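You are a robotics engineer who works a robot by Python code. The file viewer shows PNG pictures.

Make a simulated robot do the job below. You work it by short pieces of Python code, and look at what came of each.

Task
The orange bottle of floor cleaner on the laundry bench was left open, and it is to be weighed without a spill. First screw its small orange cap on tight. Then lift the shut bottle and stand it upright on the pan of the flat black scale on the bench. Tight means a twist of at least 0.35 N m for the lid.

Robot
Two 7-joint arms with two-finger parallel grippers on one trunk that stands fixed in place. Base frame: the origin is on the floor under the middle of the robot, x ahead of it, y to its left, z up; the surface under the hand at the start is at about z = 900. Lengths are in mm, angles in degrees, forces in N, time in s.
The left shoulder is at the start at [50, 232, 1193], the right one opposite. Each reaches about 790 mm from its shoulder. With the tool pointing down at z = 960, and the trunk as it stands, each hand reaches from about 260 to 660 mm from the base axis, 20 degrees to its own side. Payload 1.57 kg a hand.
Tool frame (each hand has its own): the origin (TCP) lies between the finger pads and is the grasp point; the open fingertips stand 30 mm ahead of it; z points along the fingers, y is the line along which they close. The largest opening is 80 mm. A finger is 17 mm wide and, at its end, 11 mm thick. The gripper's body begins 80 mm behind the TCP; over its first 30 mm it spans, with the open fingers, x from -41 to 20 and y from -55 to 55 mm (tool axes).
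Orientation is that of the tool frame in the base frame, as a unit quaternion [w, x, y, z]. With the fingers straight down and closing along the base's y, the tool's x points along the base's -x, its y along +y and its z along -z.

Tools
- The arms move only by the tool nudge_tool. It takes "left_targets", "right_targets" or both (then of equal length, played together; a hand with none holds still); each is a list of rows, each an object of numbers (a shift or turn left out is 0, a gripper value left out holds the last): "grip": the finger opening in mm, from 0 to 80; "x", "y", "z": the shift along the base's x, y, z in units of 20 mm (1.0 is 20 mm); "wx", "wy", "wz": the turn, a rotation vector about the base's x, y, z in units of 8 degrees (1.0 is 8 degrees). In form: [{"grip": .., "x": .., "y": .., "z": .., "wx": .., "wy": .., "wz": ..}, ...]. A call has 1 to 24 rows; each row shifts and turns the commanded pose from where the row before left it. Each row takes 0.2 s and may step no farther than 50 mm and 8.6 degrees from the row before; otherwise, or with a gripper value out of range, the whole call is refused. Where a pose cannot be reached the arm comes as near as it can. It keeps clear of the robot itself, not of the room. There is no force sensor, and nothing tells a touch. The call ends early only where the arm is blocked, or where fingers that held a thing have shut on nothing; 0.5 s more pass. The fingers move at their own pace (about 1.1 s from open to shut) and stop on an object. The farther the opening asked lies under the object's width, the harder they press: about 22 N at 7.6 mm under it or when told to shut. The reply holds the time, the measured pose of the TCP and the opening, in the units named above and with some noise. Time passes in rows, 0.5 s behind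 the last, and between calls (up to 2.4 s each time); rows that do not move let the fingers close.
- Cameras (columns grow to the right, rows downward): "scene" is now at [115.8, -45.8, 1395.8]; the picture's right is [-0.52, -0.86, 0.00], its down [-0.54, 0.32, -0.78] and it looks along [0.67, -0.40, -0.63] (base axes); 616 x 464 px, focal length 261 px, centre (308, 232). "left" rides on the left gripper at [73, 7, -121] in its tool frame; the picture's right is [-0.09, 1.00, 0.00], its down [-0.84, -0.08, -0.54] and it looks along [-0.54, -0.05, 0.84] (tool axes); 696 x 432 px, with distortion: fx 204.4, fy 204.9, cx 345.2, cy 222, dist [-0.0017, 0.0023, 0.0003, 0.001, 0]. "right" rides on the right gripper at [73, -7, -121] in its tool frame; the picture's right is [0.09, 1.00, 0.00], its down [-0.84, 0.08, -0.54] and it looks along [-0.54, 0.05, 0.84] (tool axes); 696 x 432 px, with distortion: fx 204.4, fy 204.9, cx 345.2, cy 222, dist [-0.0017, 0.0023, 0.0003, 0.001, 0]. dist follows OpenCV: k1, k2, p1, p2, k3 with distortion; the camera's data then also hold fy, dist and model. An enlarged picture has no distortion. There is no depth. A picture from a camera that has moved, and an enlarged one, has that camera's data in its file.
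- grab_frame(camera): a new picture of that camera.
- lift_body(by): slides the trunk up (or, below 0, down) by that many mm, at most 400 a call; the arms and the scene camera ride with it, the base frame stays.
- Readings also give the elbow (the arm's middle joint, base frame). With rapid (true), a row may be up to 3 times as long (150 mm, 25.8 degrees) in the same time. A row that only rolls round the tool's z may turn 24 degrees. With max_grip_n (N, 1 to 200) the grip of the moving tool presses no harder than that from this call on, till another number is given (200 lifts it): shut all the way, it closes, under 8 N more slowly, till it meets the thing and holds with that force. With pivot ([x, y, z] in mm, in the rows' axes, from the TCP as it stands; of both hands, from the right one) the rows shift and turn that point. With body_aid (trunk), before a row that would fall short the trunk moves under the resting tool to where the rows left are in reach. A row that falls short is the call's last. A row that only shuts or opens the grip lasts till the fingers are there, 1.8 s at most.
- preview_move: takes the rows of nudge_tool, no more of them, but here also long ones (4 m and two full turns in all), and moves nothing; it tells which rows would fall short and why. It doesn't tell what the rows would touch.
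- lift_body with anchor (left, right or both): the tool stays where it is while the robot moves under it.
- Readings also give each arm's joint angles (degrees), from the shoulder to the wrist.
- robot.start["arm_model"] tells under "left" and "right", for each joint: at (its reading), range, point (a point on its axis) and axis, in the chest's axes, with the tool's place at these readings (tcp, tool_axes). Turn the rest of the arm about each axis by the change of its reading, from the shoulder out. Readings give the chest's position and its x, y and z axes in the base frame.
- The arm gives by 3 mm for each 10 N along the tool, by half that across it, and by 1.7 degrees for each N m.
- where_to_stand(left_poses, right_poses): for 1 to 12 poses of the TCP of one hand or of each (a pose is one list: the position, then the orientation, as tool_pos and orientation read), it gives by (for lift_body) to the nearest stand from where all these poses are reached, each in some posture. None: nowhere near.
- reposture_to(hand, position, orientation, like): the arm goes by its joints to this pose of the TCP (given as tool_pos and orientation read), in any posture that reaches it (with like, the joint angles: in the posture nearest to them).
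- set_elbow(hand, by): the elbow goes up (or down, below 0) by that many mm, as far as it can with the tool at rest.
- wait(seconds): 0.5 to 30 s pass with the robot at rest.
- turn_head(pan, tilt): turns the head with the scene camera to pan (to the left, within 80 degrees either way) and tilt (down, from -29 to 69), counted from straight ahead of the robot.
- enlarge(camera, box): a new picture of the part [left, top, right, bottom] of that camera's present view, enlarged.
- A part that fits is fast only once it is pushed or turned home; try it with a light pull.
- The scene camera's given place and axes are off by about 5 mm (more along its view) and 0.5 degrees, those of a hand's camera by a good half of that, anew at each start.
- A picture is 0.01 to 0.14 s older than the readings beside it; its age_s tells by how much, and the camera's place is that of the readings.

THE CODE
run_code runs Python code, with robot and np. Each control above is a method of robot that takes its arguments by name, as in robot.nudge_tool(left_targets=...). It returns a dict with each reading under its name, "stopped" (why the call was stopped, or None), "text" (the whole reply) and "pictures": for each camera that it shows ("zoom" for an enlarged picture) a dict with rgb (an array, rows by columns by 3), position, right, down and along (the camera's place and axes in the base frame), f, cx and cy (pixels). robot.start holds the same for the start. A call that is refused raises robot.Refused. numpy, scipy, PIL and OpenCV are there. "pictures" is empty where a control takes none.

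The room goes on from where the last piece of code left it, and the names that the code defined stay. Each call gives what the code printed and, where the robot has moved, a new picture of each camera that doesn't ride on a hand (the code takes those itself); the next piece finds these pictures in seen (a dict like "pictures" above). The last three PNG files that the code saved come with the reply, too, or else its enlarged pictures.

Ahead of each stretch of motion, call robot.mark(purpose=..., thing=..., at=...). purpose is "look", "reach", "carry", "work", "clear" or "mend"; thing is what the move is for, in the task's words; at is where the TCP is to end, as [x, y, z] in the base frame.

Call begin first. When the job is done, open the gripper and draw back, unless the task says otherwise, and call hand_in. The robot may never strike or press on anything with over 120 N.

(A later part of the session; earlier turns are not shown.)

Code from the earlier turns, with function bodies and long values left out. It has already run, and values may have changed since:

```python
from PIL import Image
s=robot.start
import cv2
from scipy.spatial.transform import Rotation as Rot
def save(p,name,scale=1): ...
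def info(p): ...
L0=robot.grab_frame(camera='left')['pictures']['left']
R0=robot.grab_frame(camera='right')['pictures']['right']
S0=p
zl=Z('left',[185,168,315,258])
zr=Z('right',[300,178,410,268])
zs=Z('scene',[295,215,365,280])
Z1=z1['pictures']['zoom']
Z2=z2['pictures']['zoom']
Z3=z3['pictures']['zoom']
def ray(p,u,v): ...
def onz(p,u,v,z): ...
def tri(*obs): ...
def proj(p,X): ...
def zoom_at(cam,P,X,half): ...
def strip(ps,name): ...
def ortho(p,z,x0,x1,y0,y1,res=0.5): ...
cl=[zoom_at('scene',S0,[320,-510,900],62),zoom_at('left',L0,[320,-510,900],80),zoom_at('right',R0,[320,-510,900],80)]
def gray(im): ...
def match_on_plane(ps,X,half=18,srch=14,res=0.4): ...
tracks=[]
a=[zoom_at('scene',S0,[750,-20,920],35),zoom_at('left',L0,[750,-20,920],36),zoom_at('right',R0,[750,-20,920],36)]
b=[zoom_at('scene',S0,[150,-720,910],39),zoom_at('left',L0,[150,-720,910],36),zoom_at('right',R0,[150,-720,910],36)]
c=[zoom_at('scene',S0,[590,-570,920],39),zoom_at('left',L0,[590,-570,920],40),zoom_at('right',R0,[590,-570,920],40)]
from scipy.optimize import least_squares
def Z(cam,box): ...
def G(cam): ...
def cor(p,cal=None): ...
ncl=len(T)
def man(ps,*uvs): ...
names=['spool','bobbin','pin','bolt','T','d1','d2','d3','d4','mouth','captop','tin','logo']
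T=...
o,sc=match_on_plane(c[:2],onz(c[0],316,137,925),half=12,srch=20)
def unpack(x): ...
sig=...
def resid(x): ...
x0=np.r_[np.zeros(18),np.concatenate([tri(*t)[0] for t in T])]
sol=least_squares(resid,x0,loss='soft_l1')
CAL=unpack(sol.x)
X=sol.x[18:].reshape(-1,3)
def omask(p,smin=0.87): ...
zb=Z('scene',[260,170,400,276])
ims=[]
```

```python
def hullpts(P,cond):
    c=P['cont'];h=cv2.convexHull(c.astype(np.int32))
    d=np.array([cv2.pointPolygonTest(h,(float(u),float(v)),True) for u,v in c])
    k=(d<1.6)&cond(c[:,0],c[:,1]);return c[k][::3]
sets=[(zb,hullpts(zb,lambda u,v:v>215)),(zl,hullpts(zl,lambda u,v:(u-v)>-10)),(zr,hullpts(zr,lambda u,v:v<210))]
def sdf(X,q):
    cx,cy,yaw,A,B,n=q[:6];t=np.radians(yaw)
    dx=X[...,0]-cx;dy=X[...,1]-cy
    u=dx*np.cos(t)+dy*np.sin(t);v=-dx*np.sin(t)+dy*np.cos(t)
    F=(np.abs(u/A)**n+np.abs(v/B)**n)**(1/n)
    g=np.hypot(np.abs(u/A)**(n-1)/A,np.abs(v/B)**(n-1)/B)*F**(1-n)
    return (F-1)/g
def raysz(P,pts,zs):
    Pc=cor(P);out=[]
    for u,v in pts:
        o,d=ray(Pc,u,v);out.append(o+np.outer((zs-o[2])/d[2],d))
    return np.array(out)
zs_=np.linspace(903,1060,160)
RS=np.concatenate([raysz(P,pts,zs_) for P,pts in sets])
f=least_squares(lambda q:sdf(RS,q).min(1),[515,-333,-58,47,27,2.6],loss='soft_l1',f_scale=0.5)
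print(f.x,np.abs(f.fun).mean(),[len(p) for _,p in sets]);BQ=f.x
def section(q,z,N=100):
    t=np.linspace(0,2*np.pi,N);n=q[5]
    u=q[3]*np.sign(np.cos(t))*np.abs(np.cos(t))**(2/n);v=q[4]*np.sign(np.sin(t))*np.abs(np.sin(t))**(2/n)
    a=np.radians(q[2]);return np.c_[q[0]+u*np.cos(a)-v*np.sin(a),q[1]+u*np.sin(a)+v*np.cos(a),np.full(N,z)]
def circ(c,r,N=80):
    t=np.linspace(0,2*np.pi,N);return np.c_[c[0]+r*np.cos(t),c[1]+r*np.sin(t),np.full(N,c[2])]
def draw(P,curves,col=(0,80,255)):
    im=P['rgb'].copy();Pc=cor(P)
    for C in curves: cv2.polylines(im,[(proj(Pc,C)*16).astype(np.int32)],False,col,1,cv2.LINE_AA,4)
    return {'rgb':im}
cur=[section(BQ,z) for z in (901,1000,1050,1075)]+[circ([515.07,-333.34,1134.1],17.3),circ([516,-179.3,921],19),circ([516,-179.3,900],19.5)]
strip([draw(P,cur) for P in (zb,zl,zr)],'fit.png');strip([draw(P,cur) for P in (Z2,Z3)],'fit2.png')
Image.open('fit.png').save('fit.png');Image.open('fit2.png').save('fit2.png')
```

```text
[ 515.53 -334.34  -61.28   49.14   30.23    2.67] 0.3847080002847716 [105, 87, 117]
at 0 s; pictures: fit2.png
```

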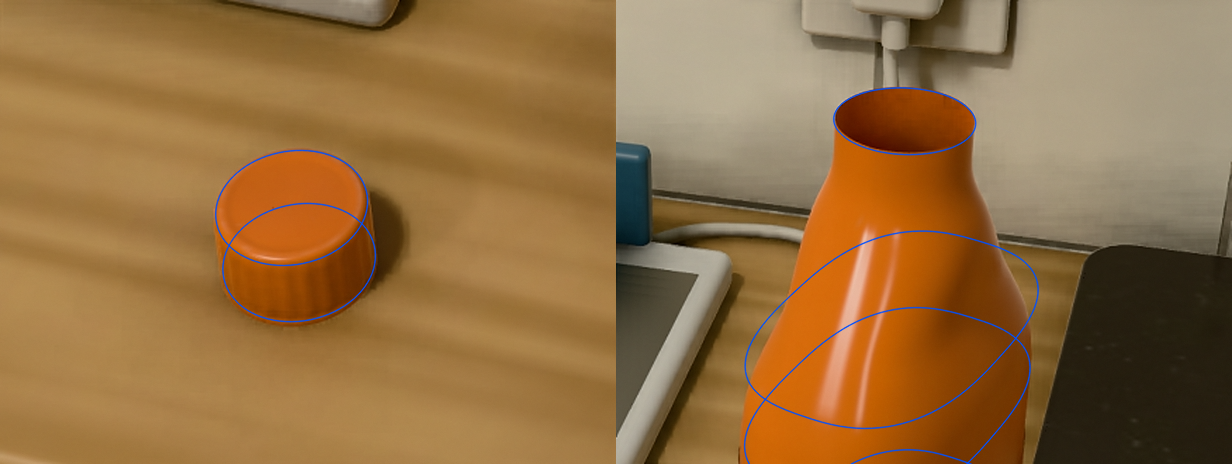

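View /workdir/runs/start0/fit.png

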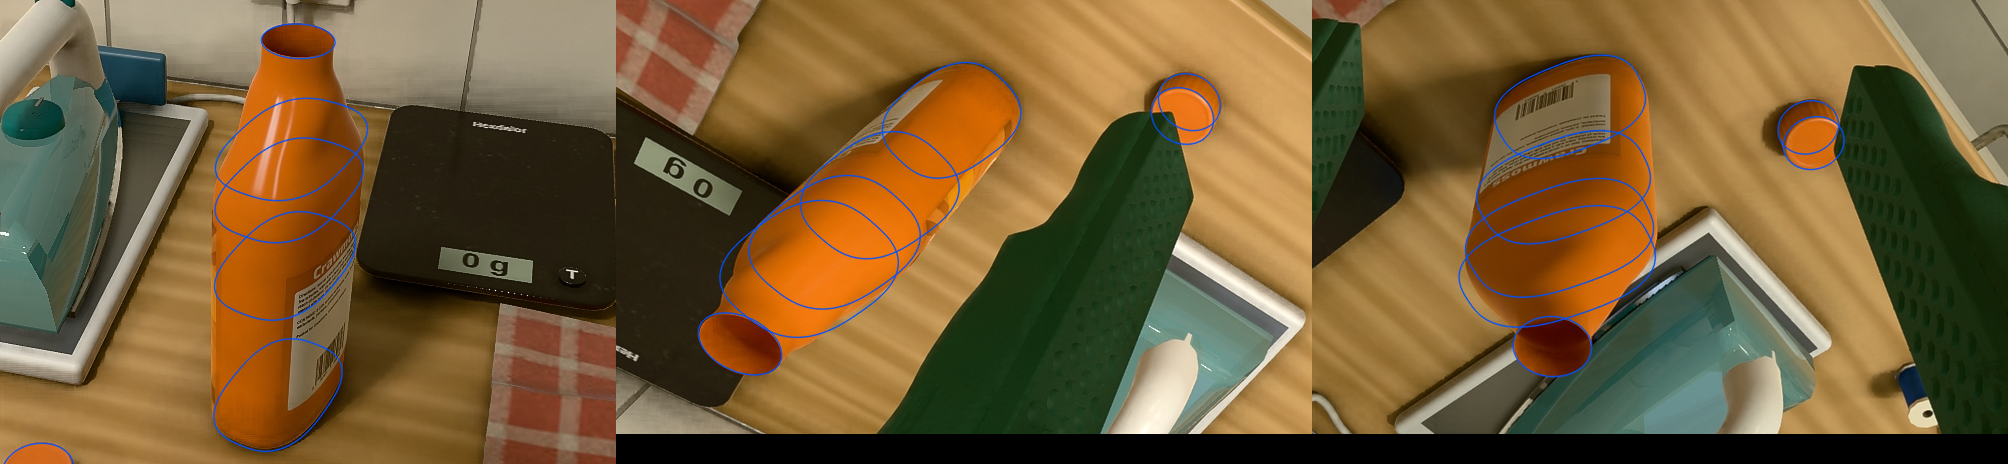

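```python
AM=s['arm_model']
def fk(hand,q,chest=(0,0,1192.7),pts=False):
    m=AM[hand];R=np.eye(3);t=np.zeros(3);P=[]
    for i in range(7):
        ax=np.array(m['axis'][i]);ax=ax/np.linalg.norm(ax);p=np.array(m['point'][i])
        P.append(R@p+t+chest)
        Ri=Rot.from_rotvec(ax*np.radians(q[i]-m['at'][i])).as_matrix()
        t=t+R@(p-Ri@p);R=R@Ri
    pos=R@np.array(m['tcp'])+t+chest;Rt=R@np.array(m['tool_axes']).T
    return (pos,Rt,np.array(P)) if pts else (pos,Rt)
def quat(R): x,y,z,w=Rot.from_matrix(R).as_quat();return [float(w),float(x),float(y),float(z)]
def mat(q): return Rot.from_quat([q[1],q[2],q[3],q[0]]).as_matrix()
DOWN=np.diag([-1.,1,-1])
def ori(yaw,pitch=0,roll=0):
    # pitch 0: down, 90: fingers level, pointing along yaw; roll 0: camera on the near/lower side
    return Rot.from_euler('z',yaw,degrees=True).as_matrix()@Rot.from_euler('y',-pitch,degrees=True).as_matrix()@DOWN@Rot.from_euler('z',roll,degrees=True).as_matrix()
def ik(hand,pos,R,q0,chest=(0,0,1192.7),w=0.02):
    lo,hi=np.array(AM[hand]['range']).T;q0=np.clip(q0,lo+.01,hi-.01)
    def r(q):
        p,Rt=fk(hand,q,chest);return np.r_[p-pos,np.degrees(Rot.from_matrix(Rt@R.T).as_rotvec())*4,w*(q-q0)]
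    f=least_squares(r,q0,bounds=(lo,hi));return f.x,np.linalg.norm(f.fun[:6])
print(ori(-61,90,0),ori(-61,90,180))
rng=np.random.default_rng(0)
def sols(hand,pos,R,n=8,chest=(0,0,1192.7)):
    lo,hi=np.array(AM[hand]['range']).T
    for k in range(n):
        q0=np.array(AM[hand]['at']) if k==0 else rng.uniform(lo,hi)
        q,e=ik(hand,np.array(pos,float),R,q0,chest)
        if e<1 or k==0: print('  ',q.round(0),round(e,1),'elbow',fk(hand,q,chest,True)[2][3].round(0))
for roll in (0,180):
  for pitch in (90,70):
    print('left',roll,pitch);sols('left',[515,-334,1010],ori(-61,pitch,roll),6)
    print(robot.where_to_stand(left_poses=[[515,-334,1010]+quat(ori(-61,pitch,roll))])['text'])
print('right cap');sols('right',[516,-179,933],ori(0))
print('right mouth');sols('right',[515,-334,1160],ori(0))
```

```text
[[-0.    0.87  0.48]
 [ 0.    0.48 -0.87]
 [-1.    0.   -0.  ]] [[ 0.   -0.87  0.48]
 [-0.   -0.48 -0.87]
 [ 1.    0.   -0.  ]]
left 0 90
   [  54.  -23.  -70.   43. -145.   -3. -172.] 7.1 elbow [ 267.  100. 1043.]
by: -200.0
left 0 70
   [  73.  -23.  -90.   46. -136.   16. -147.] 1.6 elbow [ 302.   99. 1118.]
by: -100.0
left 180 90
   [ 64. -23. -90.  41. -87. -13. -26.] 1.5 elbow [ 286.   99. 1075.]
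by: -200.0
left 180 70
   [  74.  -23.  -91.   46.   44.  -16. -146.] 1.7 elbow [ 303.   99. 1120.]
by: -100.0
right cap
   [ -66.  147.   47.   92.  -69.   56. -134.] 38.4 elbow [ 288. -380. 1284.]
   [  53.   18.  -36.   79.   43. -115.   33.] 0.0 elbow [ 287. -312. 1036.]
right mouth
   [ -43.  147.   35.   66.  -46.   88. -167.] 0.0 elbow [ 234. -383. 1368.]
   [ 100.  -19.   70.   66.  -90. -115.  -49.] 0.0 elbow [ 329. -154. 1250.]
   [112. -21.  92.  66.  73. 104. 133.] 0.0 elbow [ 312. -146. 1298.]
   [132. -13. 132.  66.  41.  85. 145.] 0.0 elbow [ 274. -181. 1378.]
at 0 s; pictures: scene
```

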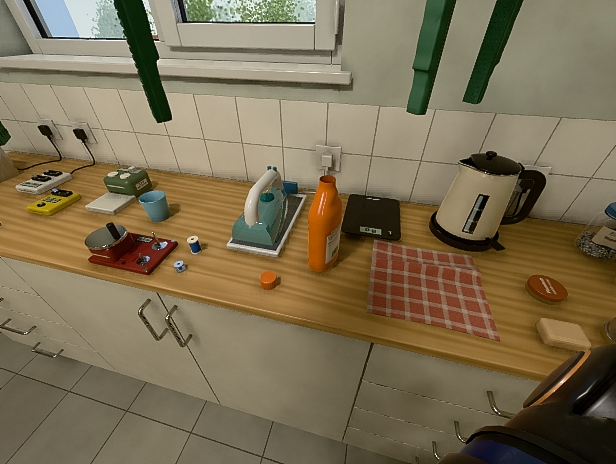

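```python
ST=dict(s)
def pose(hand,st=None):
    st=st or ST;return np.array(st[hand+'_tool_pos'],float),mat(st[hand+'_orientation'])
def row(p0,R0,p1,R1,grip=None):
    d=(np.array(p1)-p0)/20;w=np.degrees(Rot.from_matrix(R1@R0.T).as_rotvec())/8
    r=dict(x=float(d[0]),y=float(d[1]),z=float(d[2]),wx=float(w[0]),wy=float(w[1]),wz=float(w[2]))
    if grip is not None:r['grip']=float(grip)
    return r
def longrows(hand,wps):
    p,R=pose(hand);out=[]
    for p1,R1 in wps: out.append(row(p,R,p1,R1));p,R=np.array(p1,float),R1
    return out
r=robot.preview_move(right_targets=longrows('right',[([450,-200,1150],ori(0)),([516,-179,1000],ori(0)),([516,-179,933],ori(0)),([516,-200,1190],ori(0)),([515,-334,1190],ori(0))]));print(r['text'],r.keys())
for roll in (0,179):
    r=robot.preview_move(left_targets=longrows('left',[([420,-120,1150],ori(-61,40,roll/2)),([455,-225,1050],ori(-61,75,roll)),([510,-325,1030],ori(-61,75,roll))]));print(r['text'])
```

```text
right hand would fall short: row 2, 3, 4 (row 2: joint 1, 2 at its end (1 is at the shoulder); short by 46.0 mm and 0.0 degrees; another posture of the arm reaches the last pose; with body_aid the robot looks for a place from which the rows are in reach) dict_keys(['stopped', 'text', 'right hand would fall short', 'pictures'])
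every row is in reach
left hand would fall short: row 1, 2, 3 (row 1: joint 7 at its end (1 is at the shoulder); short by 106.0 mm and 65.0 degrees; another posture of the arm reaches the last pose; with body_aid the robot looks for a place from which the rows are in reach)
at 0 s; pictures: scene
```

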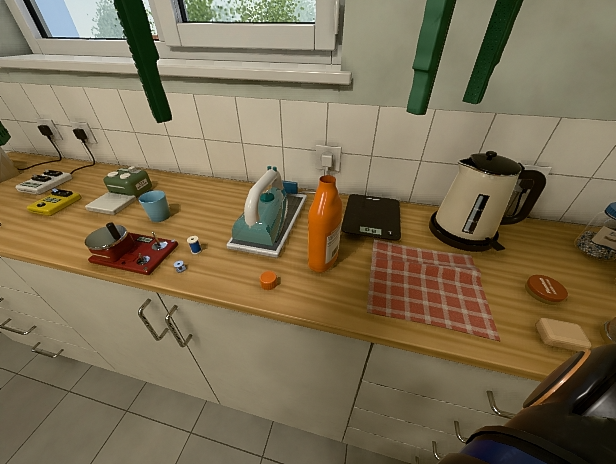

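```python
def best(hand,pos,R,q0,chest,ign7=True):
    lo,hi=np.array(AM[hand]['range']).T
    lo=lo.copy();hi=hi.copy()
    if ign7: lo[6]=-720;hi[6]=720
    def r(q):
        p,Rt=fk(hand,q,chest);m=np.minimum(q-lo,hi-q)
        return np.r_[(p-pos)*3,np.degrees(Rot.from_matrix(Rt@R.T).as_rotvec())*12,np.exp(-m/12)]
    f=least_squares(r,np.clip(q0,lo+.1,hi-.1),bounds=(lo,hi));q=f.x
    return q,np.linalg.norm(f.fun[:6])/3,np.minimum(q-lo,hi-q).min(),fk(hand,q,chest,True)[2][3]
keys={'cap':([516,-179,933],ori(0)),'mouth+':([515,-334,1185],ori(0)),'mouth':([515,-334,1148],ori(0)),'body60':([511,-326,1035],ori(-61,60)),'body45':([511,-326,1040],ori(-61,45)),'scale60':([588,-563,1055],ori(-45,60)),'scale45':([588,-563,1060],ori(-45,45))}
for dz in (0,-60,-100,-130):
    ch=np.array([0,0,1192.7+dz]);print('trunk',dz)
    for k,(P,R) in keys.items():
        for q0 in ([-43,140,35,66,-46,88,-167],[120,30,-130,80,-50,80,-150],[90,10,70,80,70,70,100]):
            q,e,m,el=best('right',np.array(P,float),R,np.array(q0,float),ch)
            print('  %-8s'%k,q.round(0),'err %.0f margin %.0f'%(e,m),el.round(0))
```

```text
trunk 0
  cap      [ -66.  147.   47.   92.  -69.   56. -134.] err 38 margin 0 [ 288. -380. 1284.]
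  cap      [  94.   31. -106.   79.  -84.   77. -133.] err 0 margin 38 [ 311. -369. 1204.]
  cap      [112. -23. 147.  68.  49.  64. 157.] err 32 margin 0 [ 312. -127. 1278.]
  mouth+   [ -52.  141.   60.   62.  -63.  101. -162.] err 0 margin 6 [ 245. -403. 1334.]
  mouth+   [ 131.   38. -125.   62.  -59.   99. -163.] err 0 margin 16 [ 242. -399. 1342.]
  mouth+   [133. -12. 130.  62.  41.  90. 146.] err 0 margin 11 [ 272. -185. 1382.]
  mouth    [ -53.  139.   57.   68.  -62.   95. -160.] err 0 margin 8 [ 242. -412. 1326.]
  mouth    [ 127.   41. -122.   68.  -63.   95. -160.] err 0 margin 20 [ 243. -414. 1323.]
  mouth    [131. -13. 132.  68.  42.  84. 144.] err 0 margin 10 [ 276. -178. 1375.]
  body60   [ -66.  147.   49.  106. -123.   98.  -47.] err 3 margin 0 [ 288. -380. 1284.]
  body60   [ 112.   33. -129.  106. -124.  100.  -47.] err 0 margin 15 [ 291. -380. 1278.]
  body60   [ 30.  -6.  -8. 106. 123.  99. 221.] err 0 margin 16 [ 213. -199.  949.]
  body45   [ -60.  143.   49.  103. -110.   88.  -55.] err 0 margin 4 [ 270. -395. 1304.]
  body45   [ 114.   40. -123.  103. -114.   93.  -58.] err 0 margin 22 [ 270. -408. 1279.]
  body45   [ 39. -12.   3. 103. 126. 105. 211.] err 0 margin 10 [ 245. -170.  980.]
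  scale60  [ -51.  129.   20.   84. -135.   46.  -74.] err 0 margin 15 [ 210. -456. 1298.]
  scale60  [ 105.   65. -118.   84. -145.   59.  -93.] err 0 margin 19 [ 186. -492. 1221.]
  scale60  [109.  -8. 123.  84. 139.  18.  97.] err 0 margin 15 [ 331. -209. 1279.]
  scale45  [ -51.  130.   25.   73. -102.   45. -105.] err 0 margin 15 [ 213. -453. 1302.]
  scale45  [ 100.   63. -102.   73. -125.   65. -116.] err 0 margin 39 [ 199. -486. 1214.]
  scale45  [112.  -3. 121.  73.  80.  28. 151.] err 0 margin 20 [ 327. -234. 1293.]
trunk -60
  cap      [ -66.  147.   57.   88.  -68.   69. -135.] err 21 margin 0 [ 288. -378. 1227.]
  cap      [ 103.   31. -109.   80.  -77.   80. -134.] err 0 margin 35 [ 306. -368. 1186.]
  cap      [119. -23. 147.  69.  47.  70. 158.] err 34 margin 0 [ 299. -127. 1251.]
  mouth+   [ -50.  147.   64.   49.  -64.  110. -167.] err 0 margin 0 [ 253. -377. 1291.]
  mouth+   [ 135.   30. -130.   49.  -53.  105. -170.] err 0 margin 10 [ 245. -367. 1309.]
  mouth+   [134.  -8. 128.  49.  39. 100. 150.] err 0 margin 15 [ 268. -206. 1329.]
  mouth    [ -51.  143.   62.   58.  -63.  104. -163.] err 0 margin 4 [ 247. -395. 1280.]
  mouth    [ 133.   35. -127.   58.  -57.  101. -165.] err 0 margin 14 [ 242. -388. 1293.]
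  mouth    [134. -11. 129.  58.  40.  94. 147.] err 0 margin 12 [ 270. -191. 1325.]
  body60   [ -60.  145.   53.  107. -120.  102.  -54.] err 0 margin 2 [ 274. -386. 1248.]
  body60   [ 122.   33. -130.  107. -118.  100.  -52.] err 0 margin 15 [ 273. -380. 1257.]
  body60   [ 38.  -9.  -5. 107. 120. 102. 212.] err 0 margin 13 [ 245. -183.  917.]
  body45   [ -56.  141.   55.  102. -107.   94.  -62.] err 0 margin 6 [ 255. -403. 1258.]
  body45   [ 124.   39. -124.  102. -107.   95.  -63.] err 0 margin 20 [ 255. -404. 1256.]
  body45   [ 48. -16.   6. 102. 120. 108. 203.] err 0 margin 7 [ 275. -154.  958.]
  scale60  [ -45.  126.   26.   84. -128.   51.  -88.] err 0 margin 21 [ 189. -467. 1246.]
  scale60  [ 111.   66. -113.   84. -139.   63. -102.] err 0 margin 25 [ 180. -494. 1173.]
  scale60  [119.  -7. 126.  84. 118.  14. 110.] err 0 margin 16 [ 312. -214. 1267.]
  scale45  [ -47.  128.   32.   71. -100.   54. -114.] err 0 margin 19 [ 200. -457. 1250.]
  scale45  [ 107.   62. -101.   71. -121.   71. -121.] err 0 margin 43 [ 200. -483. 1174.]
  scale45  [ 74.   3.  47.  71. 133.  79. 170.] err 0 margin 26 [ 336. -261. 1064.]
trunk -100
  cap      [ -66.  147.   63.   85.  -69.   77. -135.] err 15 margin 0 [ 288. -377. 1189.]
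  cap      [ 109.   30. -111.   79.  -72.   83. -135.] err 0 margin 32 [ 301. -365. 1173.]
  cap      [123. -23. 147.  68.  45.  74. 159.] err 32 margin 0 [ 289. -127. 1230.]
  mouth+   [ -50.  147.   74.   46.  -70.  115. -167.] err 13 margin 0 [ 252. -376. 1253.]
  mouth+   [ 135.   23. -134.   36.  -49.  111. -176.] err 0 margin 4 [ 254. -336. 1279.]
  mouth+   [135.  -3. 131.  36.  36. 108. 155.] err 0 margin 7 [ 269. -233. 1290.]
  mouth    [ -51.  147.   67.   48.  -66.  111. -167.] err 0 margin 0 [ 255. -377. 1248.]
  mouth    [ 135.   30. -130.   48.  -53.  106. -170.] err 0 margin 9 [ 245. -365. 1270.]
  mouth    [134.  -8. 128.  48.  39. 101. 150.] err 0 margin 14 [ 268. -207. 1290.]
  body60   [ -56.  144.   56.  106. -118.  104.  -59.] err 0 margin 3 [ 264. -390. 1221.]
  body60   [ 128.   33. -130.  106. -114.  100.  -57.] err 0 margin 15 [ 259. -379. 1240.]
  body60   [ 45. -11.  -4. 106. 117. 104. 206.] err 0 margin 11 [ 267. -173.  901.]
  body45   [ -53.  141.   59.  100. -105.   98.  -67.] err 0 margin 6 [ 248. -404. 1228.]
  body45   [ 130.   38. -125.  100. -103.   96.  -67.] err 0 margin 19 [ 245. -399. 1239.]
  body45   [ 55. -18.   9. 100. 116. 110. 199.] err 0 margin 5 [ 293. -146.  948.]
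  scale60  [ -42.  124.   31.   83. -124.   55.  -97.] err 0 margin 23 [ 180. -470. 1210.]
  scale60  [ 114.   65. -111.   83. -136.   66. -108.] err 0 margin 28 [ 180. -492. 1143.]
  scale60  [ 67.  -0.  42.  83. 140.  70. 168.] err 0 margin 23 [ 327. -245.  992.]
  scale45  [ -46.  128.   37.   68.  -99.   59. -120.] err 0 margin 19 [ 197. -457. 1215.]
  scale45  [ 112.   60. -101.   68. -119.   74. -125.] err 0 margin 41 [ 204. -477. 1150.]
  scale45  [ 79.   4.  46.  68. 131.  81. 170.] err 0 margin 27 [ 340. -266. 1052.]
trunk -130
  cap      [ -66.  147.   68.   82.  -69.   83. -135.] err 12 margin 0 [ 288. -377. 1160.]
  cap      [ 114.   29. -113.   78.  -68.   85. -137.] err 0 margin 30 [ 296. -361. 1162.]
  cap      [127. -23. 147.  67.  43.  78. 161.] err 30 margin 0 [ 281. -127. 1214.]
  mouth+   [ -47.  147.   73.   46.  -69.  115. -167.] err 27 margin 0 [ 242. -376. 1234.]
  mouth+   [ 136.   17. -147.   24.  -38.  115. -183.] err 4 margin 0 [ 262. -306. 1255.]
  mouth+   [134.   5. 147.  20.  22. 115. 163.] err 3 margin 0 [ 272. -267. 1255.]
  mouth    [ -51.  147.   75.   46.  -71.  115. -167.] err 10 margin 0 [ 254. -376. 1220.]
  mouth    [ 136.   25. -133.   39.  -49.  110. -175.] err 0 margin 5 [ 251. -342. 1248.]
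  mouth    [135.  -4. 130.  38.  37. 107. 154.] err 0 margin 8 [ 269. -227. 1261.]
  body60   [ -54.  144.   58.  105. -116.  106.  -63.] err 0 margin 3 [ 256. -391. 1202.]
  body60   [ 132.   32. -130.  105. -111.  100.  -60.] err 0 margin 15 [ 249. -376. 1226.]
  body60   [ 50. -13.  -2. 105. 115. 105. 203.] err 0 margin 10 [ 282. -167.  892.]
  body45   [ -51.  141.   61.   98. -103.  101.  -71.] err 0 margin 6 [ 243. -403. 1207.]
  body45   [ 134.   37. -126.   98.  -99.   96.  -70.] err 0 margin 19 [ 236. -394. 1224.]
  body45   [ 61. -19.  10.  98. 113. 111. 196.] err 0 margin 4 [ 304. -142.  943.]
  scale60  [ -41.  124.   35.   81. -122.   57. -103.] err 0 margin 23 [ 177. -470. 1183.]
  scale60  [ 117.   64. -109.   81. -134.   69. -112.] err 0 margin 30 [ 182. -490. 1122.]
  scale60  [ 71.   1.  41.  81. 138.  72. 168.] err 0 margin 24 [ 333. -251.  982.]
  scale45  [ -45.  128.   42.   65.  -98.   63. -124.] err 0 margin 19 [ 198. -454. 1188.]
  scale45  [ 116.   58. -102.   65. -117.   76. -128.] err 0 margin 39 [ 208. -471. 1134.]
  scale45  [ 84.   5.  45.  65. 128.  82. 170.] err 0 margin 28 [ 342. -269. 1046.]
at 0 s; pictures: none, as the robot has not moved
```

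```python
q0=np.array(AM['right']['at'])
for P in ([440,-225,1235],[400,-250,1235],[480,-200,1100]):
    q,e,m,el=best('right',np.array(P,float),ori(0),np.array([120,30,-130,80,-50,80,-150.]),np.array([0,0,1192.7]))
    print(P,q.round(0),e,m,el)
    for t in np.linspace(0,1,7):
        p_,R_,J=fk('right',q0+(q-q0)*t,pts=True);print('   ',p_.round(0),R_[:,2],J[3].round(0))
fl=Z('left',[270,165,430,225]);fr=Z('right',[270,165,430,225]);fs=Z('scene',[395,60,505,125])
```

```text
[440, -225, 1235] [ 144.   34. -124.   82.  -49.   98. -143.] 0.00015307111738198918 16.635636384588764 [ 208.57 -383.29 1390.45]
    [ 302. -325. 1344.] [ 0.  0. -1.] [  70. -421. 1419.]
    [ 273. -432. 1309.] [ 0.16  0.32 -0.94] [   8. -484. 1341.]
    [ 293. -459. 1234.] [ 0.19  0.6  -0.78] [  17. -520. 1249.]
    [ 353. -405. 1184.] [ 0.06  0.75 -0.66] [  87. -525. 1195.]
    [ 405. -309. 1180.] [-0.12  0.69 -0.71] [ 173. -500. 1211.]
    [ 428. -233. 1197.] [-0.16  0.42 -0.89] [ 224. -450. 1289.]
    [ 440. -225. 1235.] [ 0.  0. -1.] [ 209. -383. 1390.]
[400, -250, 1235] [ 149.   42. -123.   92.  -50.  100. -140.] 0.00018740410283232375 14.84959636053631 [ 178.24 -418.68 1382.05]
    [ 302. -325. 1344.] [ 0.  0. -1.] [  70. -421. 1419.]
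    [ 267. -427. 1312.] [ 0.15  0.28 -0.95] [   3. -480. 1346.]
    [ 278. -454. 1241.] [ 0.19  0.54 -0.82] [   5. -517. 1257.]
    [ 329. -407. 1195.] [ 0.08  0.69 -0.72] [  66. -527. 1203.]
    [ 375. -322. 1190.] [-0.08  0.64 -0.76] [ 146. -510. 1214.]
    [ 394. -255. 1205.] [-0.12  0.39 -0.91] [ 194. -472. 1286.]
    [ 400. -250. 1235.] [ 0.  0. -1.] [ 178. -419. 1382.]
[480, -200, 1100] [ 122.   36. -115.   87.  -64.   87. -135.] 2.2061263360031328e-05 28.199226913500368 [ 266.39 -389.5  1317.25]
    [ 302. -325. 1344.] [ 0.  0. -1.] [  70. -421. 1419.]
    [ 288. -433. 1298.] [ 0.14  0.27 -0.95] [  17. -483. 1345.]
    [ 310. -466. 1209.] [ 0.18  0.51 -0.84] [  23. -519. 1255.]
    [ 369. -415. 1134.] [ 0.1   0.65 -0.75] [  83. -525. 1192.]
    [ 425. -315. 1100.] [-0.06  0.63 -0.78] [ 168. -502. 1183.]
    [ 456. -226. 1090.] [-0.12  0.4  -0.91] [ 240. -455. 1231.]
    [ 480. -200. 1100.] [ 0.  0. -1.] [ 266. -389. 1317.]
at 0 s; pictures: 032_zoom.png, 033_zoom.png, 034_zoom.png
```

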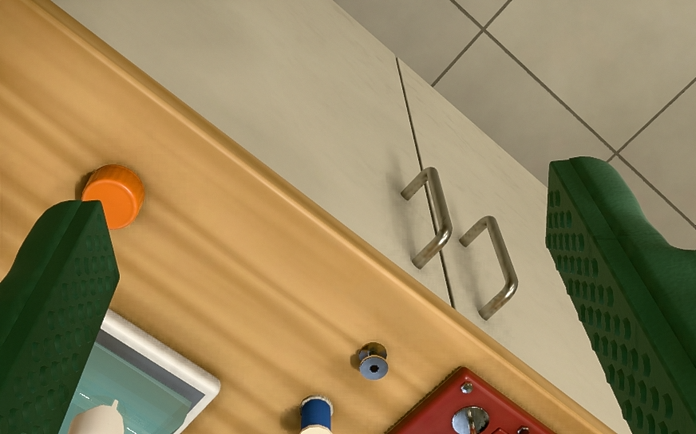

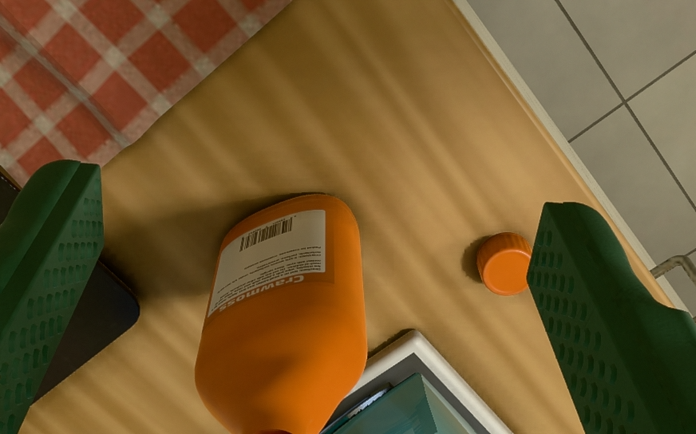

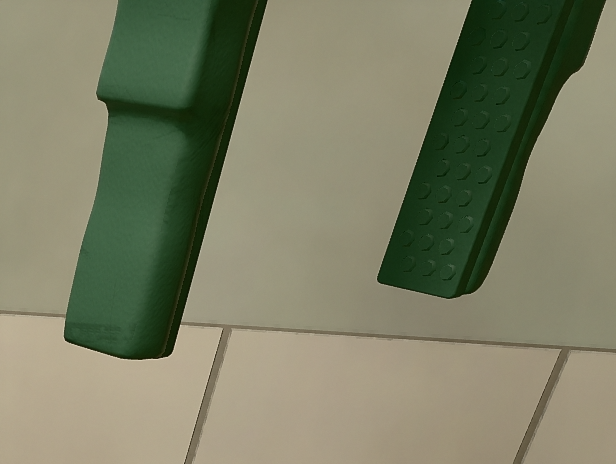

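```python
tips=[(fr,'right',(8.5,-40,30),(100,165)),(fr,'right',(-8.5,-40,30),(103,243)),(fr,'right',(8.5,40,30),(544,202)),(fr,'right',(-8.5,40,30),(526,278)),
(fl,'left',(8.5,-40,30),(101,201)),(fl,'left',(-8.5,-40,30),(119,278)),(fl,'left',(8.5,40,30),(550,161)),(fl,'left',(-8.5,40,30),(546,243)),
(fs,'right',(-8.5,-40,30),(377,281)),(fs,'right',(8.5,-40,30),(452,298))]
for P,h,t,uv in tips:
    p_,R_=pose(h,s)
    for Q in (P,cor(P)):
        o,d=ray(Q,*uv);o=R_.T@(o-p_);d=R_.T@d
        k=2 if P['cam']!='scene' else 1
        print(P['cam'],t,(o+d*(t[k]-o[k])/d[k]),end='   ')
    print()
```

```text
right (8.5, -40, 30) [  8.13 -43.51  30.  ]   right (8.5, -40, 30) [  8.73 -43.18  30.  ]   
right (-8.5, -40, 30) [ -7.86 -43.66  30.  ]   right (-8.5, -40, 30) [ -7.3  -43.37  30.  ]   
right (8.5, 40, 30) [ 8.4  38.88 30.  ]   right (8.5, 40, 30) [ 8.85 39.4  30.  ]   
right (-8.5, 40, 30) [-7.93 39.   30.  ]   right (-8.5, 40, 30) [-7.53 39.49 30.  ]   
left (8.5, -40, 30) [ 10.01 -41.48  30.  ]   left (8.5, -40, 30) [  8.09 -42.39  30.  ]   
left (-8.5, -40, 30) [ -6.19 -41.68  30.  ]   left (-8.5, -40, 30) [ -8.29 -42.59  30.  ]   
left (8.5, 40, 30) [10.44 40.23 30.  ]   left (8.5, 40, 30) [ 8.65 40.15 30.  ]   
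left (-8.5, 40, 30) [-5.99 40.22 30.  ]   left (-8.5, 40, 30) [-7.94 40.16 30.  ]   
scene (-8.5, -40, 30) [ -1.46 -40.    19.34]   scene (-8.5, -40, 30) [ -4.17 -40.    27.28]   
scene (8.5, -40, 30) [ 14.75 -40.    19.42]   scene (8.5, -40, 30) [ 11.99 -40.    27.29]
at 0 s; pictures: none, as the robot has not moved
```

```python
EXTRA=[]
def resid2(x):
    cal=unpack(x);tz,hy,hx,ox=x[18:22];X=x[22:].reshape(-1,3);r=[cal[k]/sig[k] for k in cal]
    r.append(np.array([(tz-30)/2,(hy-40)/1,(hx-8.5)/1,ox/0.5]))
    for P,h,t,uv in tips:
        p_,R_=pose(h,s);W=p_+R_@np.array([ox+np.sign(t[0])*hx,np.sign(t[1])*hy,tz])
        r.append((proj(cor(P,cal),W)[0]-uv)/P['f']/0.0018)
    for t,Xi in zip(T,X):
        for p,u,v in t: r.append((proj(cor(p,cal),Xi)[0]-[u,v])/p['f']/p.get('sg',0.0007))
    r.append((X[:ncl-1,2]-X[:ncl-1,2].mean())/0.5)
    return np.concatenate(r)
def bundle():
    global CAL,XB
    x0=np.r_[np.concatenate([CAL[k] for k in ('scene','left','right')]),30,40,8.5,0,np.concatenate([tri(*t)[0] for t in T])]
    sol=least_squares(resid2,x0,loss='soft_l1');CAL=unpack(sol.x);print(CAL,sol.x[18:22],np.abs(sol.fun[22:]).mean(),np.abs(sol.fun[22:]).max())
    XB=sol.x[22:].reshape(-1,3);print('cloth z',XB[:ncl,2].mean())
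    for n,Xi in zip(names,XB[ncl:]): print(n,Xi)
bundle()
robot.mark(purpose='reach',thing='small orange cap',at=[516,-179,932])
r=robot.reposture_to(hand='right',position=[440,-215,1230],orientation=quat(ori(0)),like=[142,34,-123,82,-50,97,-142])
ST.update(r);print(r['text'])
```

```text
{'scene': array([-0.78,  4.03,  9.38, -0.14, -0.19, -0.36]), 'left': array([ 0.67,  2.04,  0.81, -0.04,  0.06, -0.1 ]), 'right': array([ 2.15,  0.38,  1.47, -0.07,  0.04,  0.08])} [28.68 40.65  8.03  0.17] 0.28576673393576424 4.0914656464625
cloth z 902.8851849709447
spool [720.41 -54.76 941.65]
bobbin [671.59  -5.08 918.92]
pin [774.25  26.77 962.37]
bolt [774.19  -7.83 916.21]
T [ 495.03 -542.4   923.29]
d1 [ 561.93 -490.41  918.18]
d2 [ 520.2  -534.24  917.13]
d3 [ 503.54 -517.94  916.71]
d4 [ 544.12 -472.84  919.17]
mouth [ 515.89 -330.82 1134.06]
captop [ 516.74 -177.06  921.81]
tin [ 169.04 -708.37  924.81]
logo [ 656.94 -627.47  918.36]
clock: 6.2
left_tool_pos: [347.6, -12.8, 1359.0]
left_orientation: [0.0, 0.0, 1.0, 0.0]
left_grip_width: 80.1
left_joint angles: [145.2, -1.6, -97.3, 52.2, -38.5, 115.2, -117.6]
left_elbow: [219.7, 203.2, 1433.2]
right_tool_pos: [440.2, -213.9, 1230.5]
right_orientation: [-0.001, 0.0, 1.0, 0.0]
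right_grip_width: 80.1
right_joint angles: [141.1, 34.3, -119.6, 82.4, -50.5, 98.9, -139.8]
right_elbow: [216.2, -383.4, 1381.1]
trunk travel left (down, up): [-361.0, 81.0]
chest position: [0.1, -0.1, 1191.6]
chest axes: [[1.0, 0.0, -0.0002], [0.0, 1.0, 0.0], [0.0002, 0.0, 1.0]]
head pan, tilt: [-31.1, 38.8]
at 6 s; pictures: scene
```

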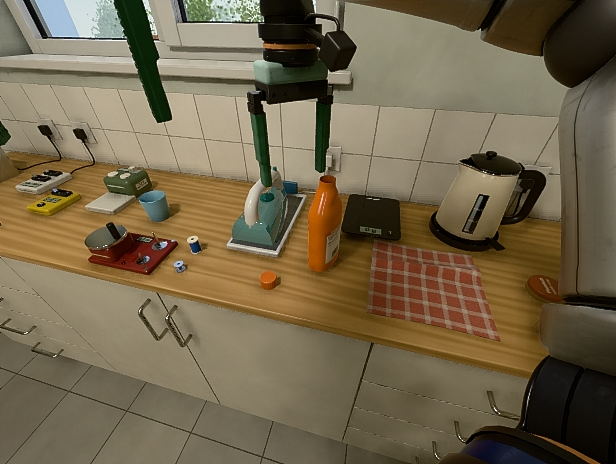

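```python
R1=G('right')
m1=zoom_at('right',R1,[516,-331,1125],36);c1=zoom_at('right',R1,[516.7,-177,915],36)
S1=G('scene');f1=zoom_at('scene',S1,[440,-214,1230],45);ST1=dict(ST)
cur=[circ([515.9,-330.8,1134.1],17),circ([516.7,-177.06,921.8],17.5),circ([516.7,-177.06,900.5],19.5)]
strip([draw(m1,cur),draw(c1,cur),f1],'v.png');Image.open('v.png').save('v1.png')
print(robot.preview_move(right_targets=longrows('right',[([516,-177,1000],ori(0)),([516,-177,933],ori(0)),([516,-190,1190],ori(0)),([516,-331,1195],ori(0)),([516,-331,1150],ori(0)),([516,-331,1150],ori(-160)),([516,-331,1150],ori(-320))]))['text'])
```

```text
every row is in reach
at 6 s; pictures: scene
```

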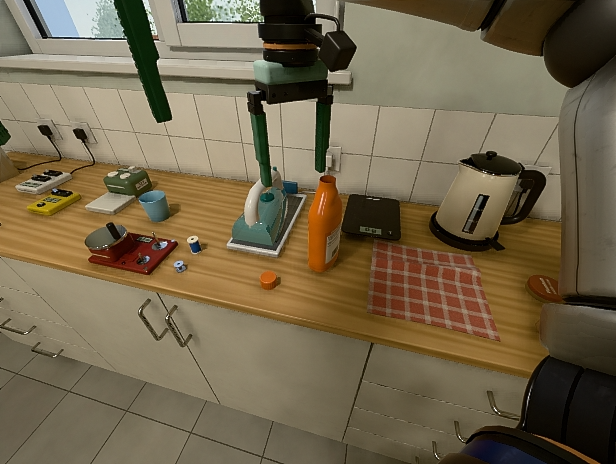

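View /workdir/runs/start0/v.png

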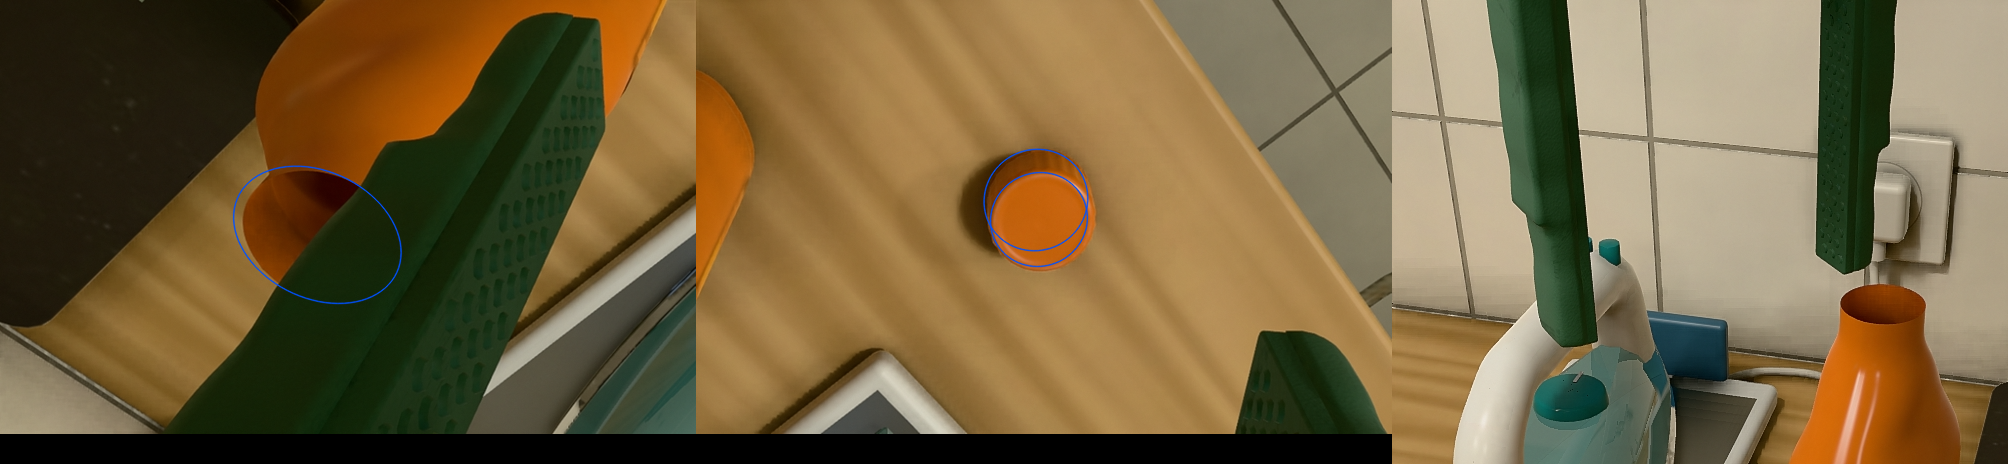

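```python
from scipy.interpolate import PchipInterpolator
from scipy.spatial.transform import Slerp
CMD={h:pose(h) for h in ('left','right')}
GR={'left':80.,'right':80.}
def path(hand,wps,n=None,grip=None,vmax=38,wmax=7.5,ramp=0.28):
    P=[CMD[hand][0]]+[np.array(w[0],float) for w in wps];Rs=[CMD[hand][1]]+[w[1] for w in wps]
    c=[0]
    for i in range(1,len(P)):
        c.append(c[-1]+max(np.linalg.norm(P[i]-P[i-1])/vmax,np.degrees(Rot.from_matrix(Rs[i]@Rs[i-1].T).magnitude())/wmax,1e-3))
    c=np.array(c)
    if n is None:n=max(2,int(np.ceil(c[-1]/(1-ramp))))
    tt=np.linspace(0,1,1001);v=np.minimum(1,np.minimum(tt,1-tt)/ramp+0.08);sN=np.r_[0,np.cumsum(v[1:])];sN/=sN[-1]
    u=np.clip(np.interp(np.arange(1,n+1)/n,tt,sN)*c[-1],0,c[-1])
    pp=PchipInterpolator(c,np.array(P))(u);RR=Slerp(c,Rot.from_matrix(np.array(Rs)))(u).as_matrix()
    rows=[];p,R=P[0],Rs[0]
    for p1,R1 in zip(pp,RR): rows.append(row(p,R,p1,R1,grip));p,R=p1,R1
    return rows
def apply_rows(hand,rows):
    p,R=CMD[hand]
    for r in rows:
        p=p+20*np.array([r.get(k,0) for k in 'xyz']);R=Rot.from_rotvec(np.radians(8*np.array([r.get(k,0) for k in ('wx','wy','wz')]))).as_matrix()@R
    return p,R
def err(hand):
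    p,R=pose(hand);return p-CMD[hand][0],np.degrees(Rot.from_matrix(R@CMD[hand][1].T).as_rotvec())
def go(left=None,right=None,**kw):
    a={}
    if left:a['left_targets']=left
    if right:a['right_targets']=right
    r=robot.nudge_tool(**a,**kw);ST.update(r)
    for h,rows in (('left',left),('right',right)):
        if rows:
            CMD[h]=apply_rows(h,rows)
            print(h,ST[h+'_tool_pos'],'grip',ST[h+'_grip_width'],'err',*err(h),'q',ST[h+'_joint angles'],'elbow',ST[h+'_elbow'])
    print('stopped',r['stopped'],'chest',ST['chest position'],'t',ST['clock'])
    if r['stopped']: print(r['text'])
    return r
rows=path('right',[([500,-179,1100],ori(0)),([516.7,-176.3,980],ori(0))],grip=62)
r=go(right=rows)
R2=G('right');c2=zoom_at('right',R2,[516.7,-177,915],45)
S2=G('scene');f2=zoom_at('scene',S2,[516.7,-177,935],39);ST2=dict(ST)
strip([draw(c2,cur),draw(f2,cur)],'v.png')
```

```text
right [515.4, -177.1, 979.7] grip 62.1 err [-1.3 -0.8 -0.3] [-0.11  0.11 -0.  ] q [110.7, 26.9, -124.5, 80.2, -66.4, 70.2, -136.4] elbow [307.8, -353.1, 1280.6]
stopped None chest [0.4, 0.1, 1193.3] t 8.6
at 9 s; pictures: scene, v.png
```

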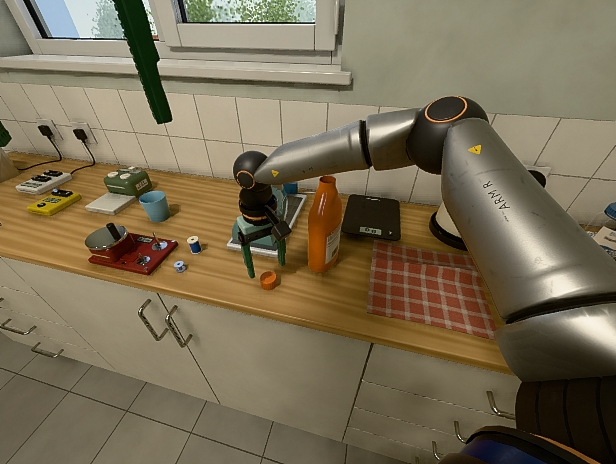

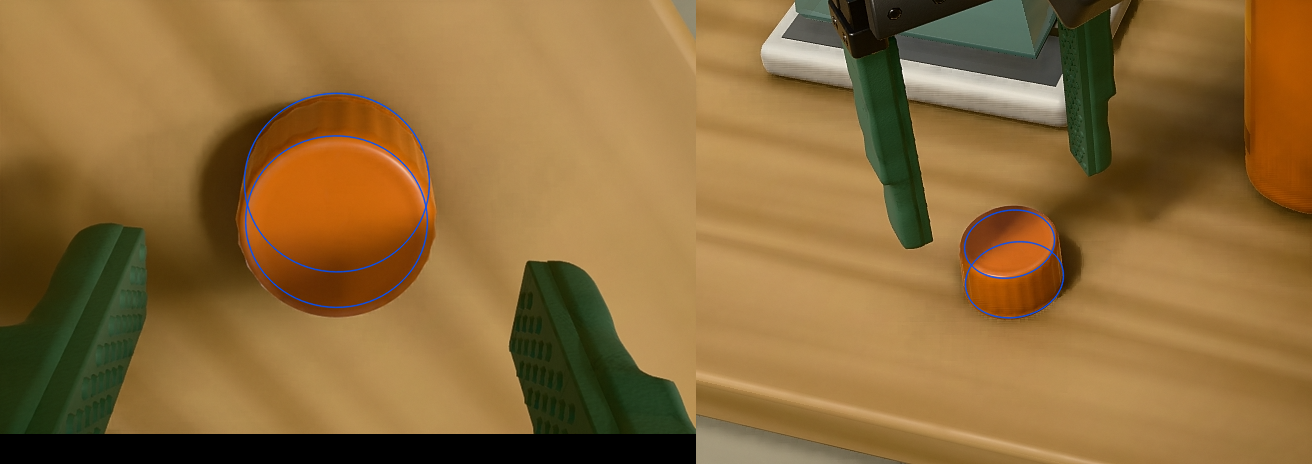

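```python
def sync(hand,rot=False):
    p,R=pose(hand);CMD[hand]=(p,R if rot else CMD[hand][1])
sync('right')
rows=path('right',[([517.0,-176.9,933.5],ori(0))],n=4)
r=go(right=rows)
c3=Z('right',[290,160,410,235]);f3=zoom_at('scene',S2,[516.7,-177,925],30)
cur=[circ([517.1,-176.9,921.8],17.5),circ([517.1,-176.9,900.5],19.5)]
strip([draw(c3,cur),draw(f3,cur)],'v.png')
if np.linalg.norm(err('right')[0])<1.6 and not r['stopped']:
    r=go(right=[dict(grip=0)])
    c4=Z('right',[290,160,410,235]);f4=zoom_at('scene',S2,[516.7,-177,925],30);ST4=dict(ST)
    strip([draw(c4,cur),draw(f4,cur)],'w.png')
```

```text
right [517.2, -176.7, 932.8] grip 62.1 err [ 0.2  0.2 -0.7] [-0.11  0.11  0.  ] q [105.1, 25.8, -125.5, 78.6, -69.3, 65.8, -136.1] elbow [313.7, -345.9, 1253.2]
stopped None chest [0.4, 0.1, 1193.3] t 9.9
right [517.2, -176.9, 932.8] grip 38.7 err [ 0.2  0.  -0.7] [-0.11  0.11  0.  ] q [105.2, 25.9, -125.5, 78.6, -69.3, 65.7, -136.0] elbow [313.7, -345.9, 1253.2]
stopped None chest [0.4, 0.1, 1193.3] t 11.0
at 11 s; pictures: scene, v.png, w.png
```

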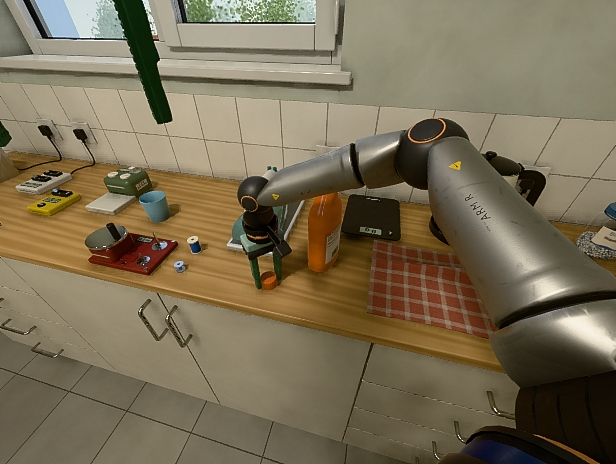

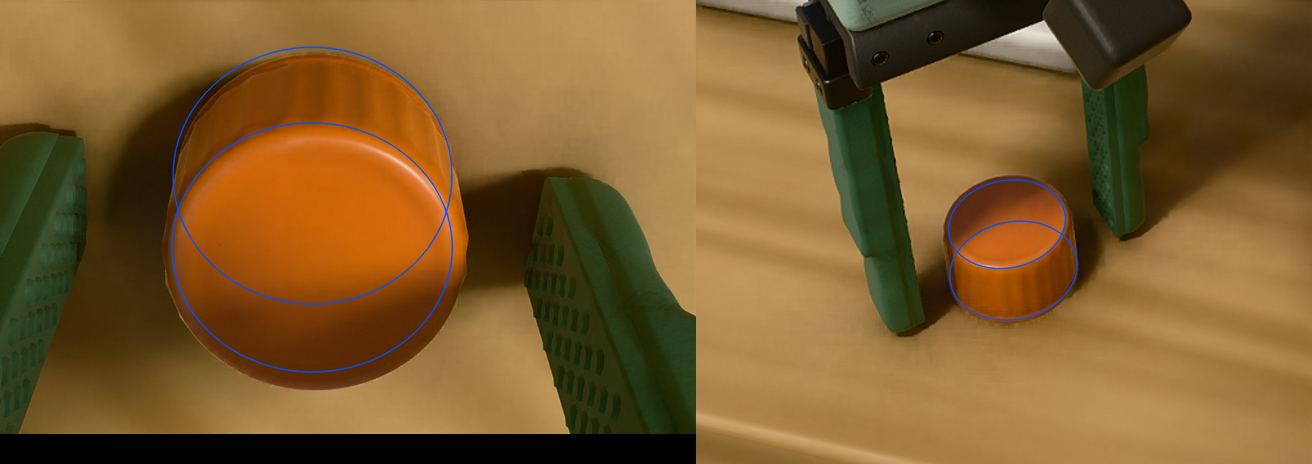

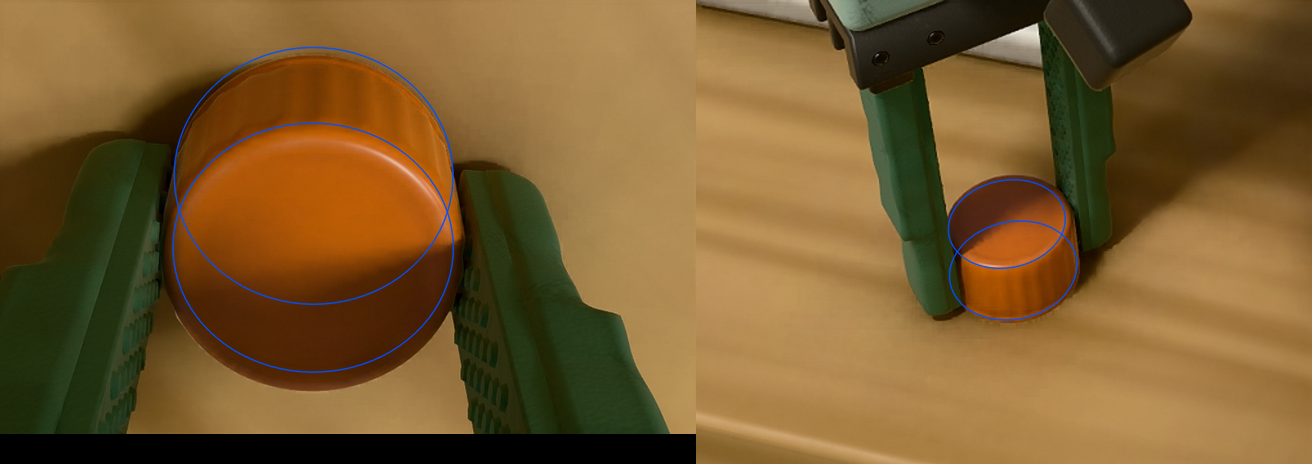

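```python
B=np.array([516.3,-330.3]);YAW=-61.3;PIT=78
dirv=np.array([np.cos(np.radians(YAW)),np.sin(np.radians(YAW)),0])
RL=ori(YAW,PIT);LG=np.r_[B,1022]-8*dirv;LPRE=LG-92*RL[:,2]
print(LG,LPRE)
rr=path('right',[([517,-178,1040],ori(0)),([517,-205,1170],ori(0)),([516.5,-270,1203],ori(0)),([B[0],B[1],1203],ori(0))],n=14)
ll=path('left',[([385,-85,1170],ori(-40,48)),(LPRE-70*RL[:,2]+[0,0,8],RL),(LPRE,RL)],n=19)
ll=[dict(x=0)]*3+ll;rr=rr+[dict(x=0)]*(len(ll)-len(rr))
def handpts(p,R):
    pts=[(0,y,z) for y in (-48,48) for z in (30,0,-40,-80)]+[(x,y,z) for x in (-41,20) for y in (-55,0,55) for z in (-80,-110)]+[(95,y,z) for y in(-28,28) for z in(-110,-160)]+[(45*np.cos(a),45*np.sin(a),z) for a in np.arange(0,6.2,0.8) for z in (-150,-210,-250)]
    return p+np.array(pts)@R.T
from scipy.spatial.distance import cdist
for i in range(1,len(ll)+1):
    a_=apply_rows('left',ll[:i]);b_=apply_rows('right',rr[:i])
    print(i,a_[0].round(0),b_[0].round(0),cdist(handpts(*a_),handpts(*b_)).min().round(0),'step',round(20*np.linalg.norm([ll[i-1].get(k,0) for k in 'xyz'])),round(8*np.linalg.norm([ll[i-1].get(k,0) for k in ('wx','wy','wz')]),1))
print(robot.preview_move(left_targets=ll+[row(LPRE,RL,LG,RL)],right_targets=rr+[dict(z=-2.5)])['text'])
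```

```text
[ 512.46 -323.28 1022.  ] [ 469.24 -244.35 1041.13]
1 [ 348.  -13. 1359.] [ 517. -177.  941.] 213.0 step 0 0.0
2 [ 348.  -13. 1359.] [ 517. -177.  957.] 202.0 step 0 0.0
3 [ 348.  -13. 1359.] [ 517. -177.  982.] 188.0 step 0 0.0
4 [ 348.  -13. 1355.] [ 517. -178. 1016.] 172.0 step 4 1.4
5 [ 348.  -14. 1346.] [ 517. -178. 1050.] 157.0 step 9 2.8
6 [ 349.  -16. 1332.] [ 517. -182. 1088.] 128.0 step 14 4.3
7 [ 351.  -20. 1314.] [ 517. -189. 1126.] 117.0 step 18 5.7
8 [ 355.  -27. 1292.] [ 517. -199. 1158.] 118.0 step 23 7.2
9 [ 359.  -35. 1268.] [ 517. -215. 1180.] 128.0 step 26 7.8
10 [ 365.  -46. 1244.] [ 517. -248. 1199.] 155.0 step 26 7.8
11 [ 371.  -57. 1221.] [ 516. -282. 1203.] 181.0 step 27 7.8
12 [ 377.  -70. 1198.] [ 516. -306. 1203.] 202.0 step 27 7.8
13 [ 384.  -83. 1174.] [ 516. -323. 1203.] 204.0 step 27 7.8
14 [ 391.  -97. 1151.] [ 516. -330. 1203.] 198.0 step 29 7.7
15 [ 401. -115. 1126.] [ 516. -330. 1203.] 188.0 step 32 7.8
16 [ 412. -137. 1101.] [ 516. -330. 1203.] 178.0 step 34 7.8
17 [ 424. -161. 1080.] [ 516. -330. 1203.] 165.0 step 35 7.8
18 [ 437. -185. 1063.] [ 516. -330. 1203.] 152.0 step 31 7.1
19 [ 448. -207. 1053.] [ 516. -330. 1203.] 146.0 step 27 0.0
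20 [ 459. -225. 1047.] [ 516. -330. 1203.] 143.0 step 22 0.0
21 [ 466. -238. 1043.] [ 516. -330. 1203.] 143.0 step 15 0.0
22 [ 469. -244. 1041.] [ 516. -330. 1203.] 143.0 step 7 0.0
every row is in reach
at 11 s; pictures: scene
```

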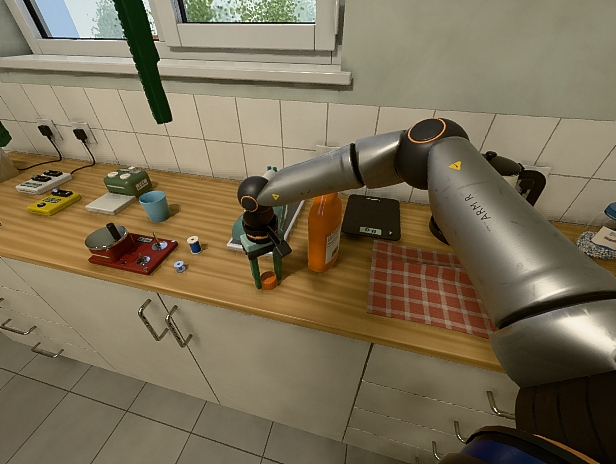

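```python
robot.mark(purpose='carry',thing='small orange cap',at=[float(B[0]),float(B[1]),1160])
r=go(left=ll,right=rr);ST5=dict(ST)
L5=G('left');S5=G('scene')
c5=Z('right',[285,140,415,235]);f5=zoom_at('scene',S5,[*B,1155],32)
cur=[circ([*B,1134],17)]
strip([draw(c5,cur),draw(f5,cur)],'v.png')
BQ[:2]=B+[0.3,-0.6]
l5=Z('left',[220,40,470,310])
strip([draw(L5,[section(BQ,z) for z in (901,1022)]),draw(l5,[section(BQ,z) for z in (901,1022)])],'w.png')
```

```text
left [469.4, -244.5, 1039.9] grip 80.1 err [ 0.16 -0.15 -1.23] [-0.23  0.05 -0.35] q [60.7, 0.2, -78.1, 86.3, -163.7, 27.8, -136.0] elbow [307.7, 212.9, 1048.9]
right [518.2, -330.7, 1202.7] grip 38.7 err [ 1.9 -0.4 -0.3] [-0.11  0.11  0.  ] q [129.5, 36.2, -120.4, 58.1, -61.3, 102.4, -163.5] elbow [249.8, -391.7, 1341.5]
stopped None chest [0.4, 0.5, 1193.9] t 16.2
at 16 s; pictures: scene, v.png, w.png
```

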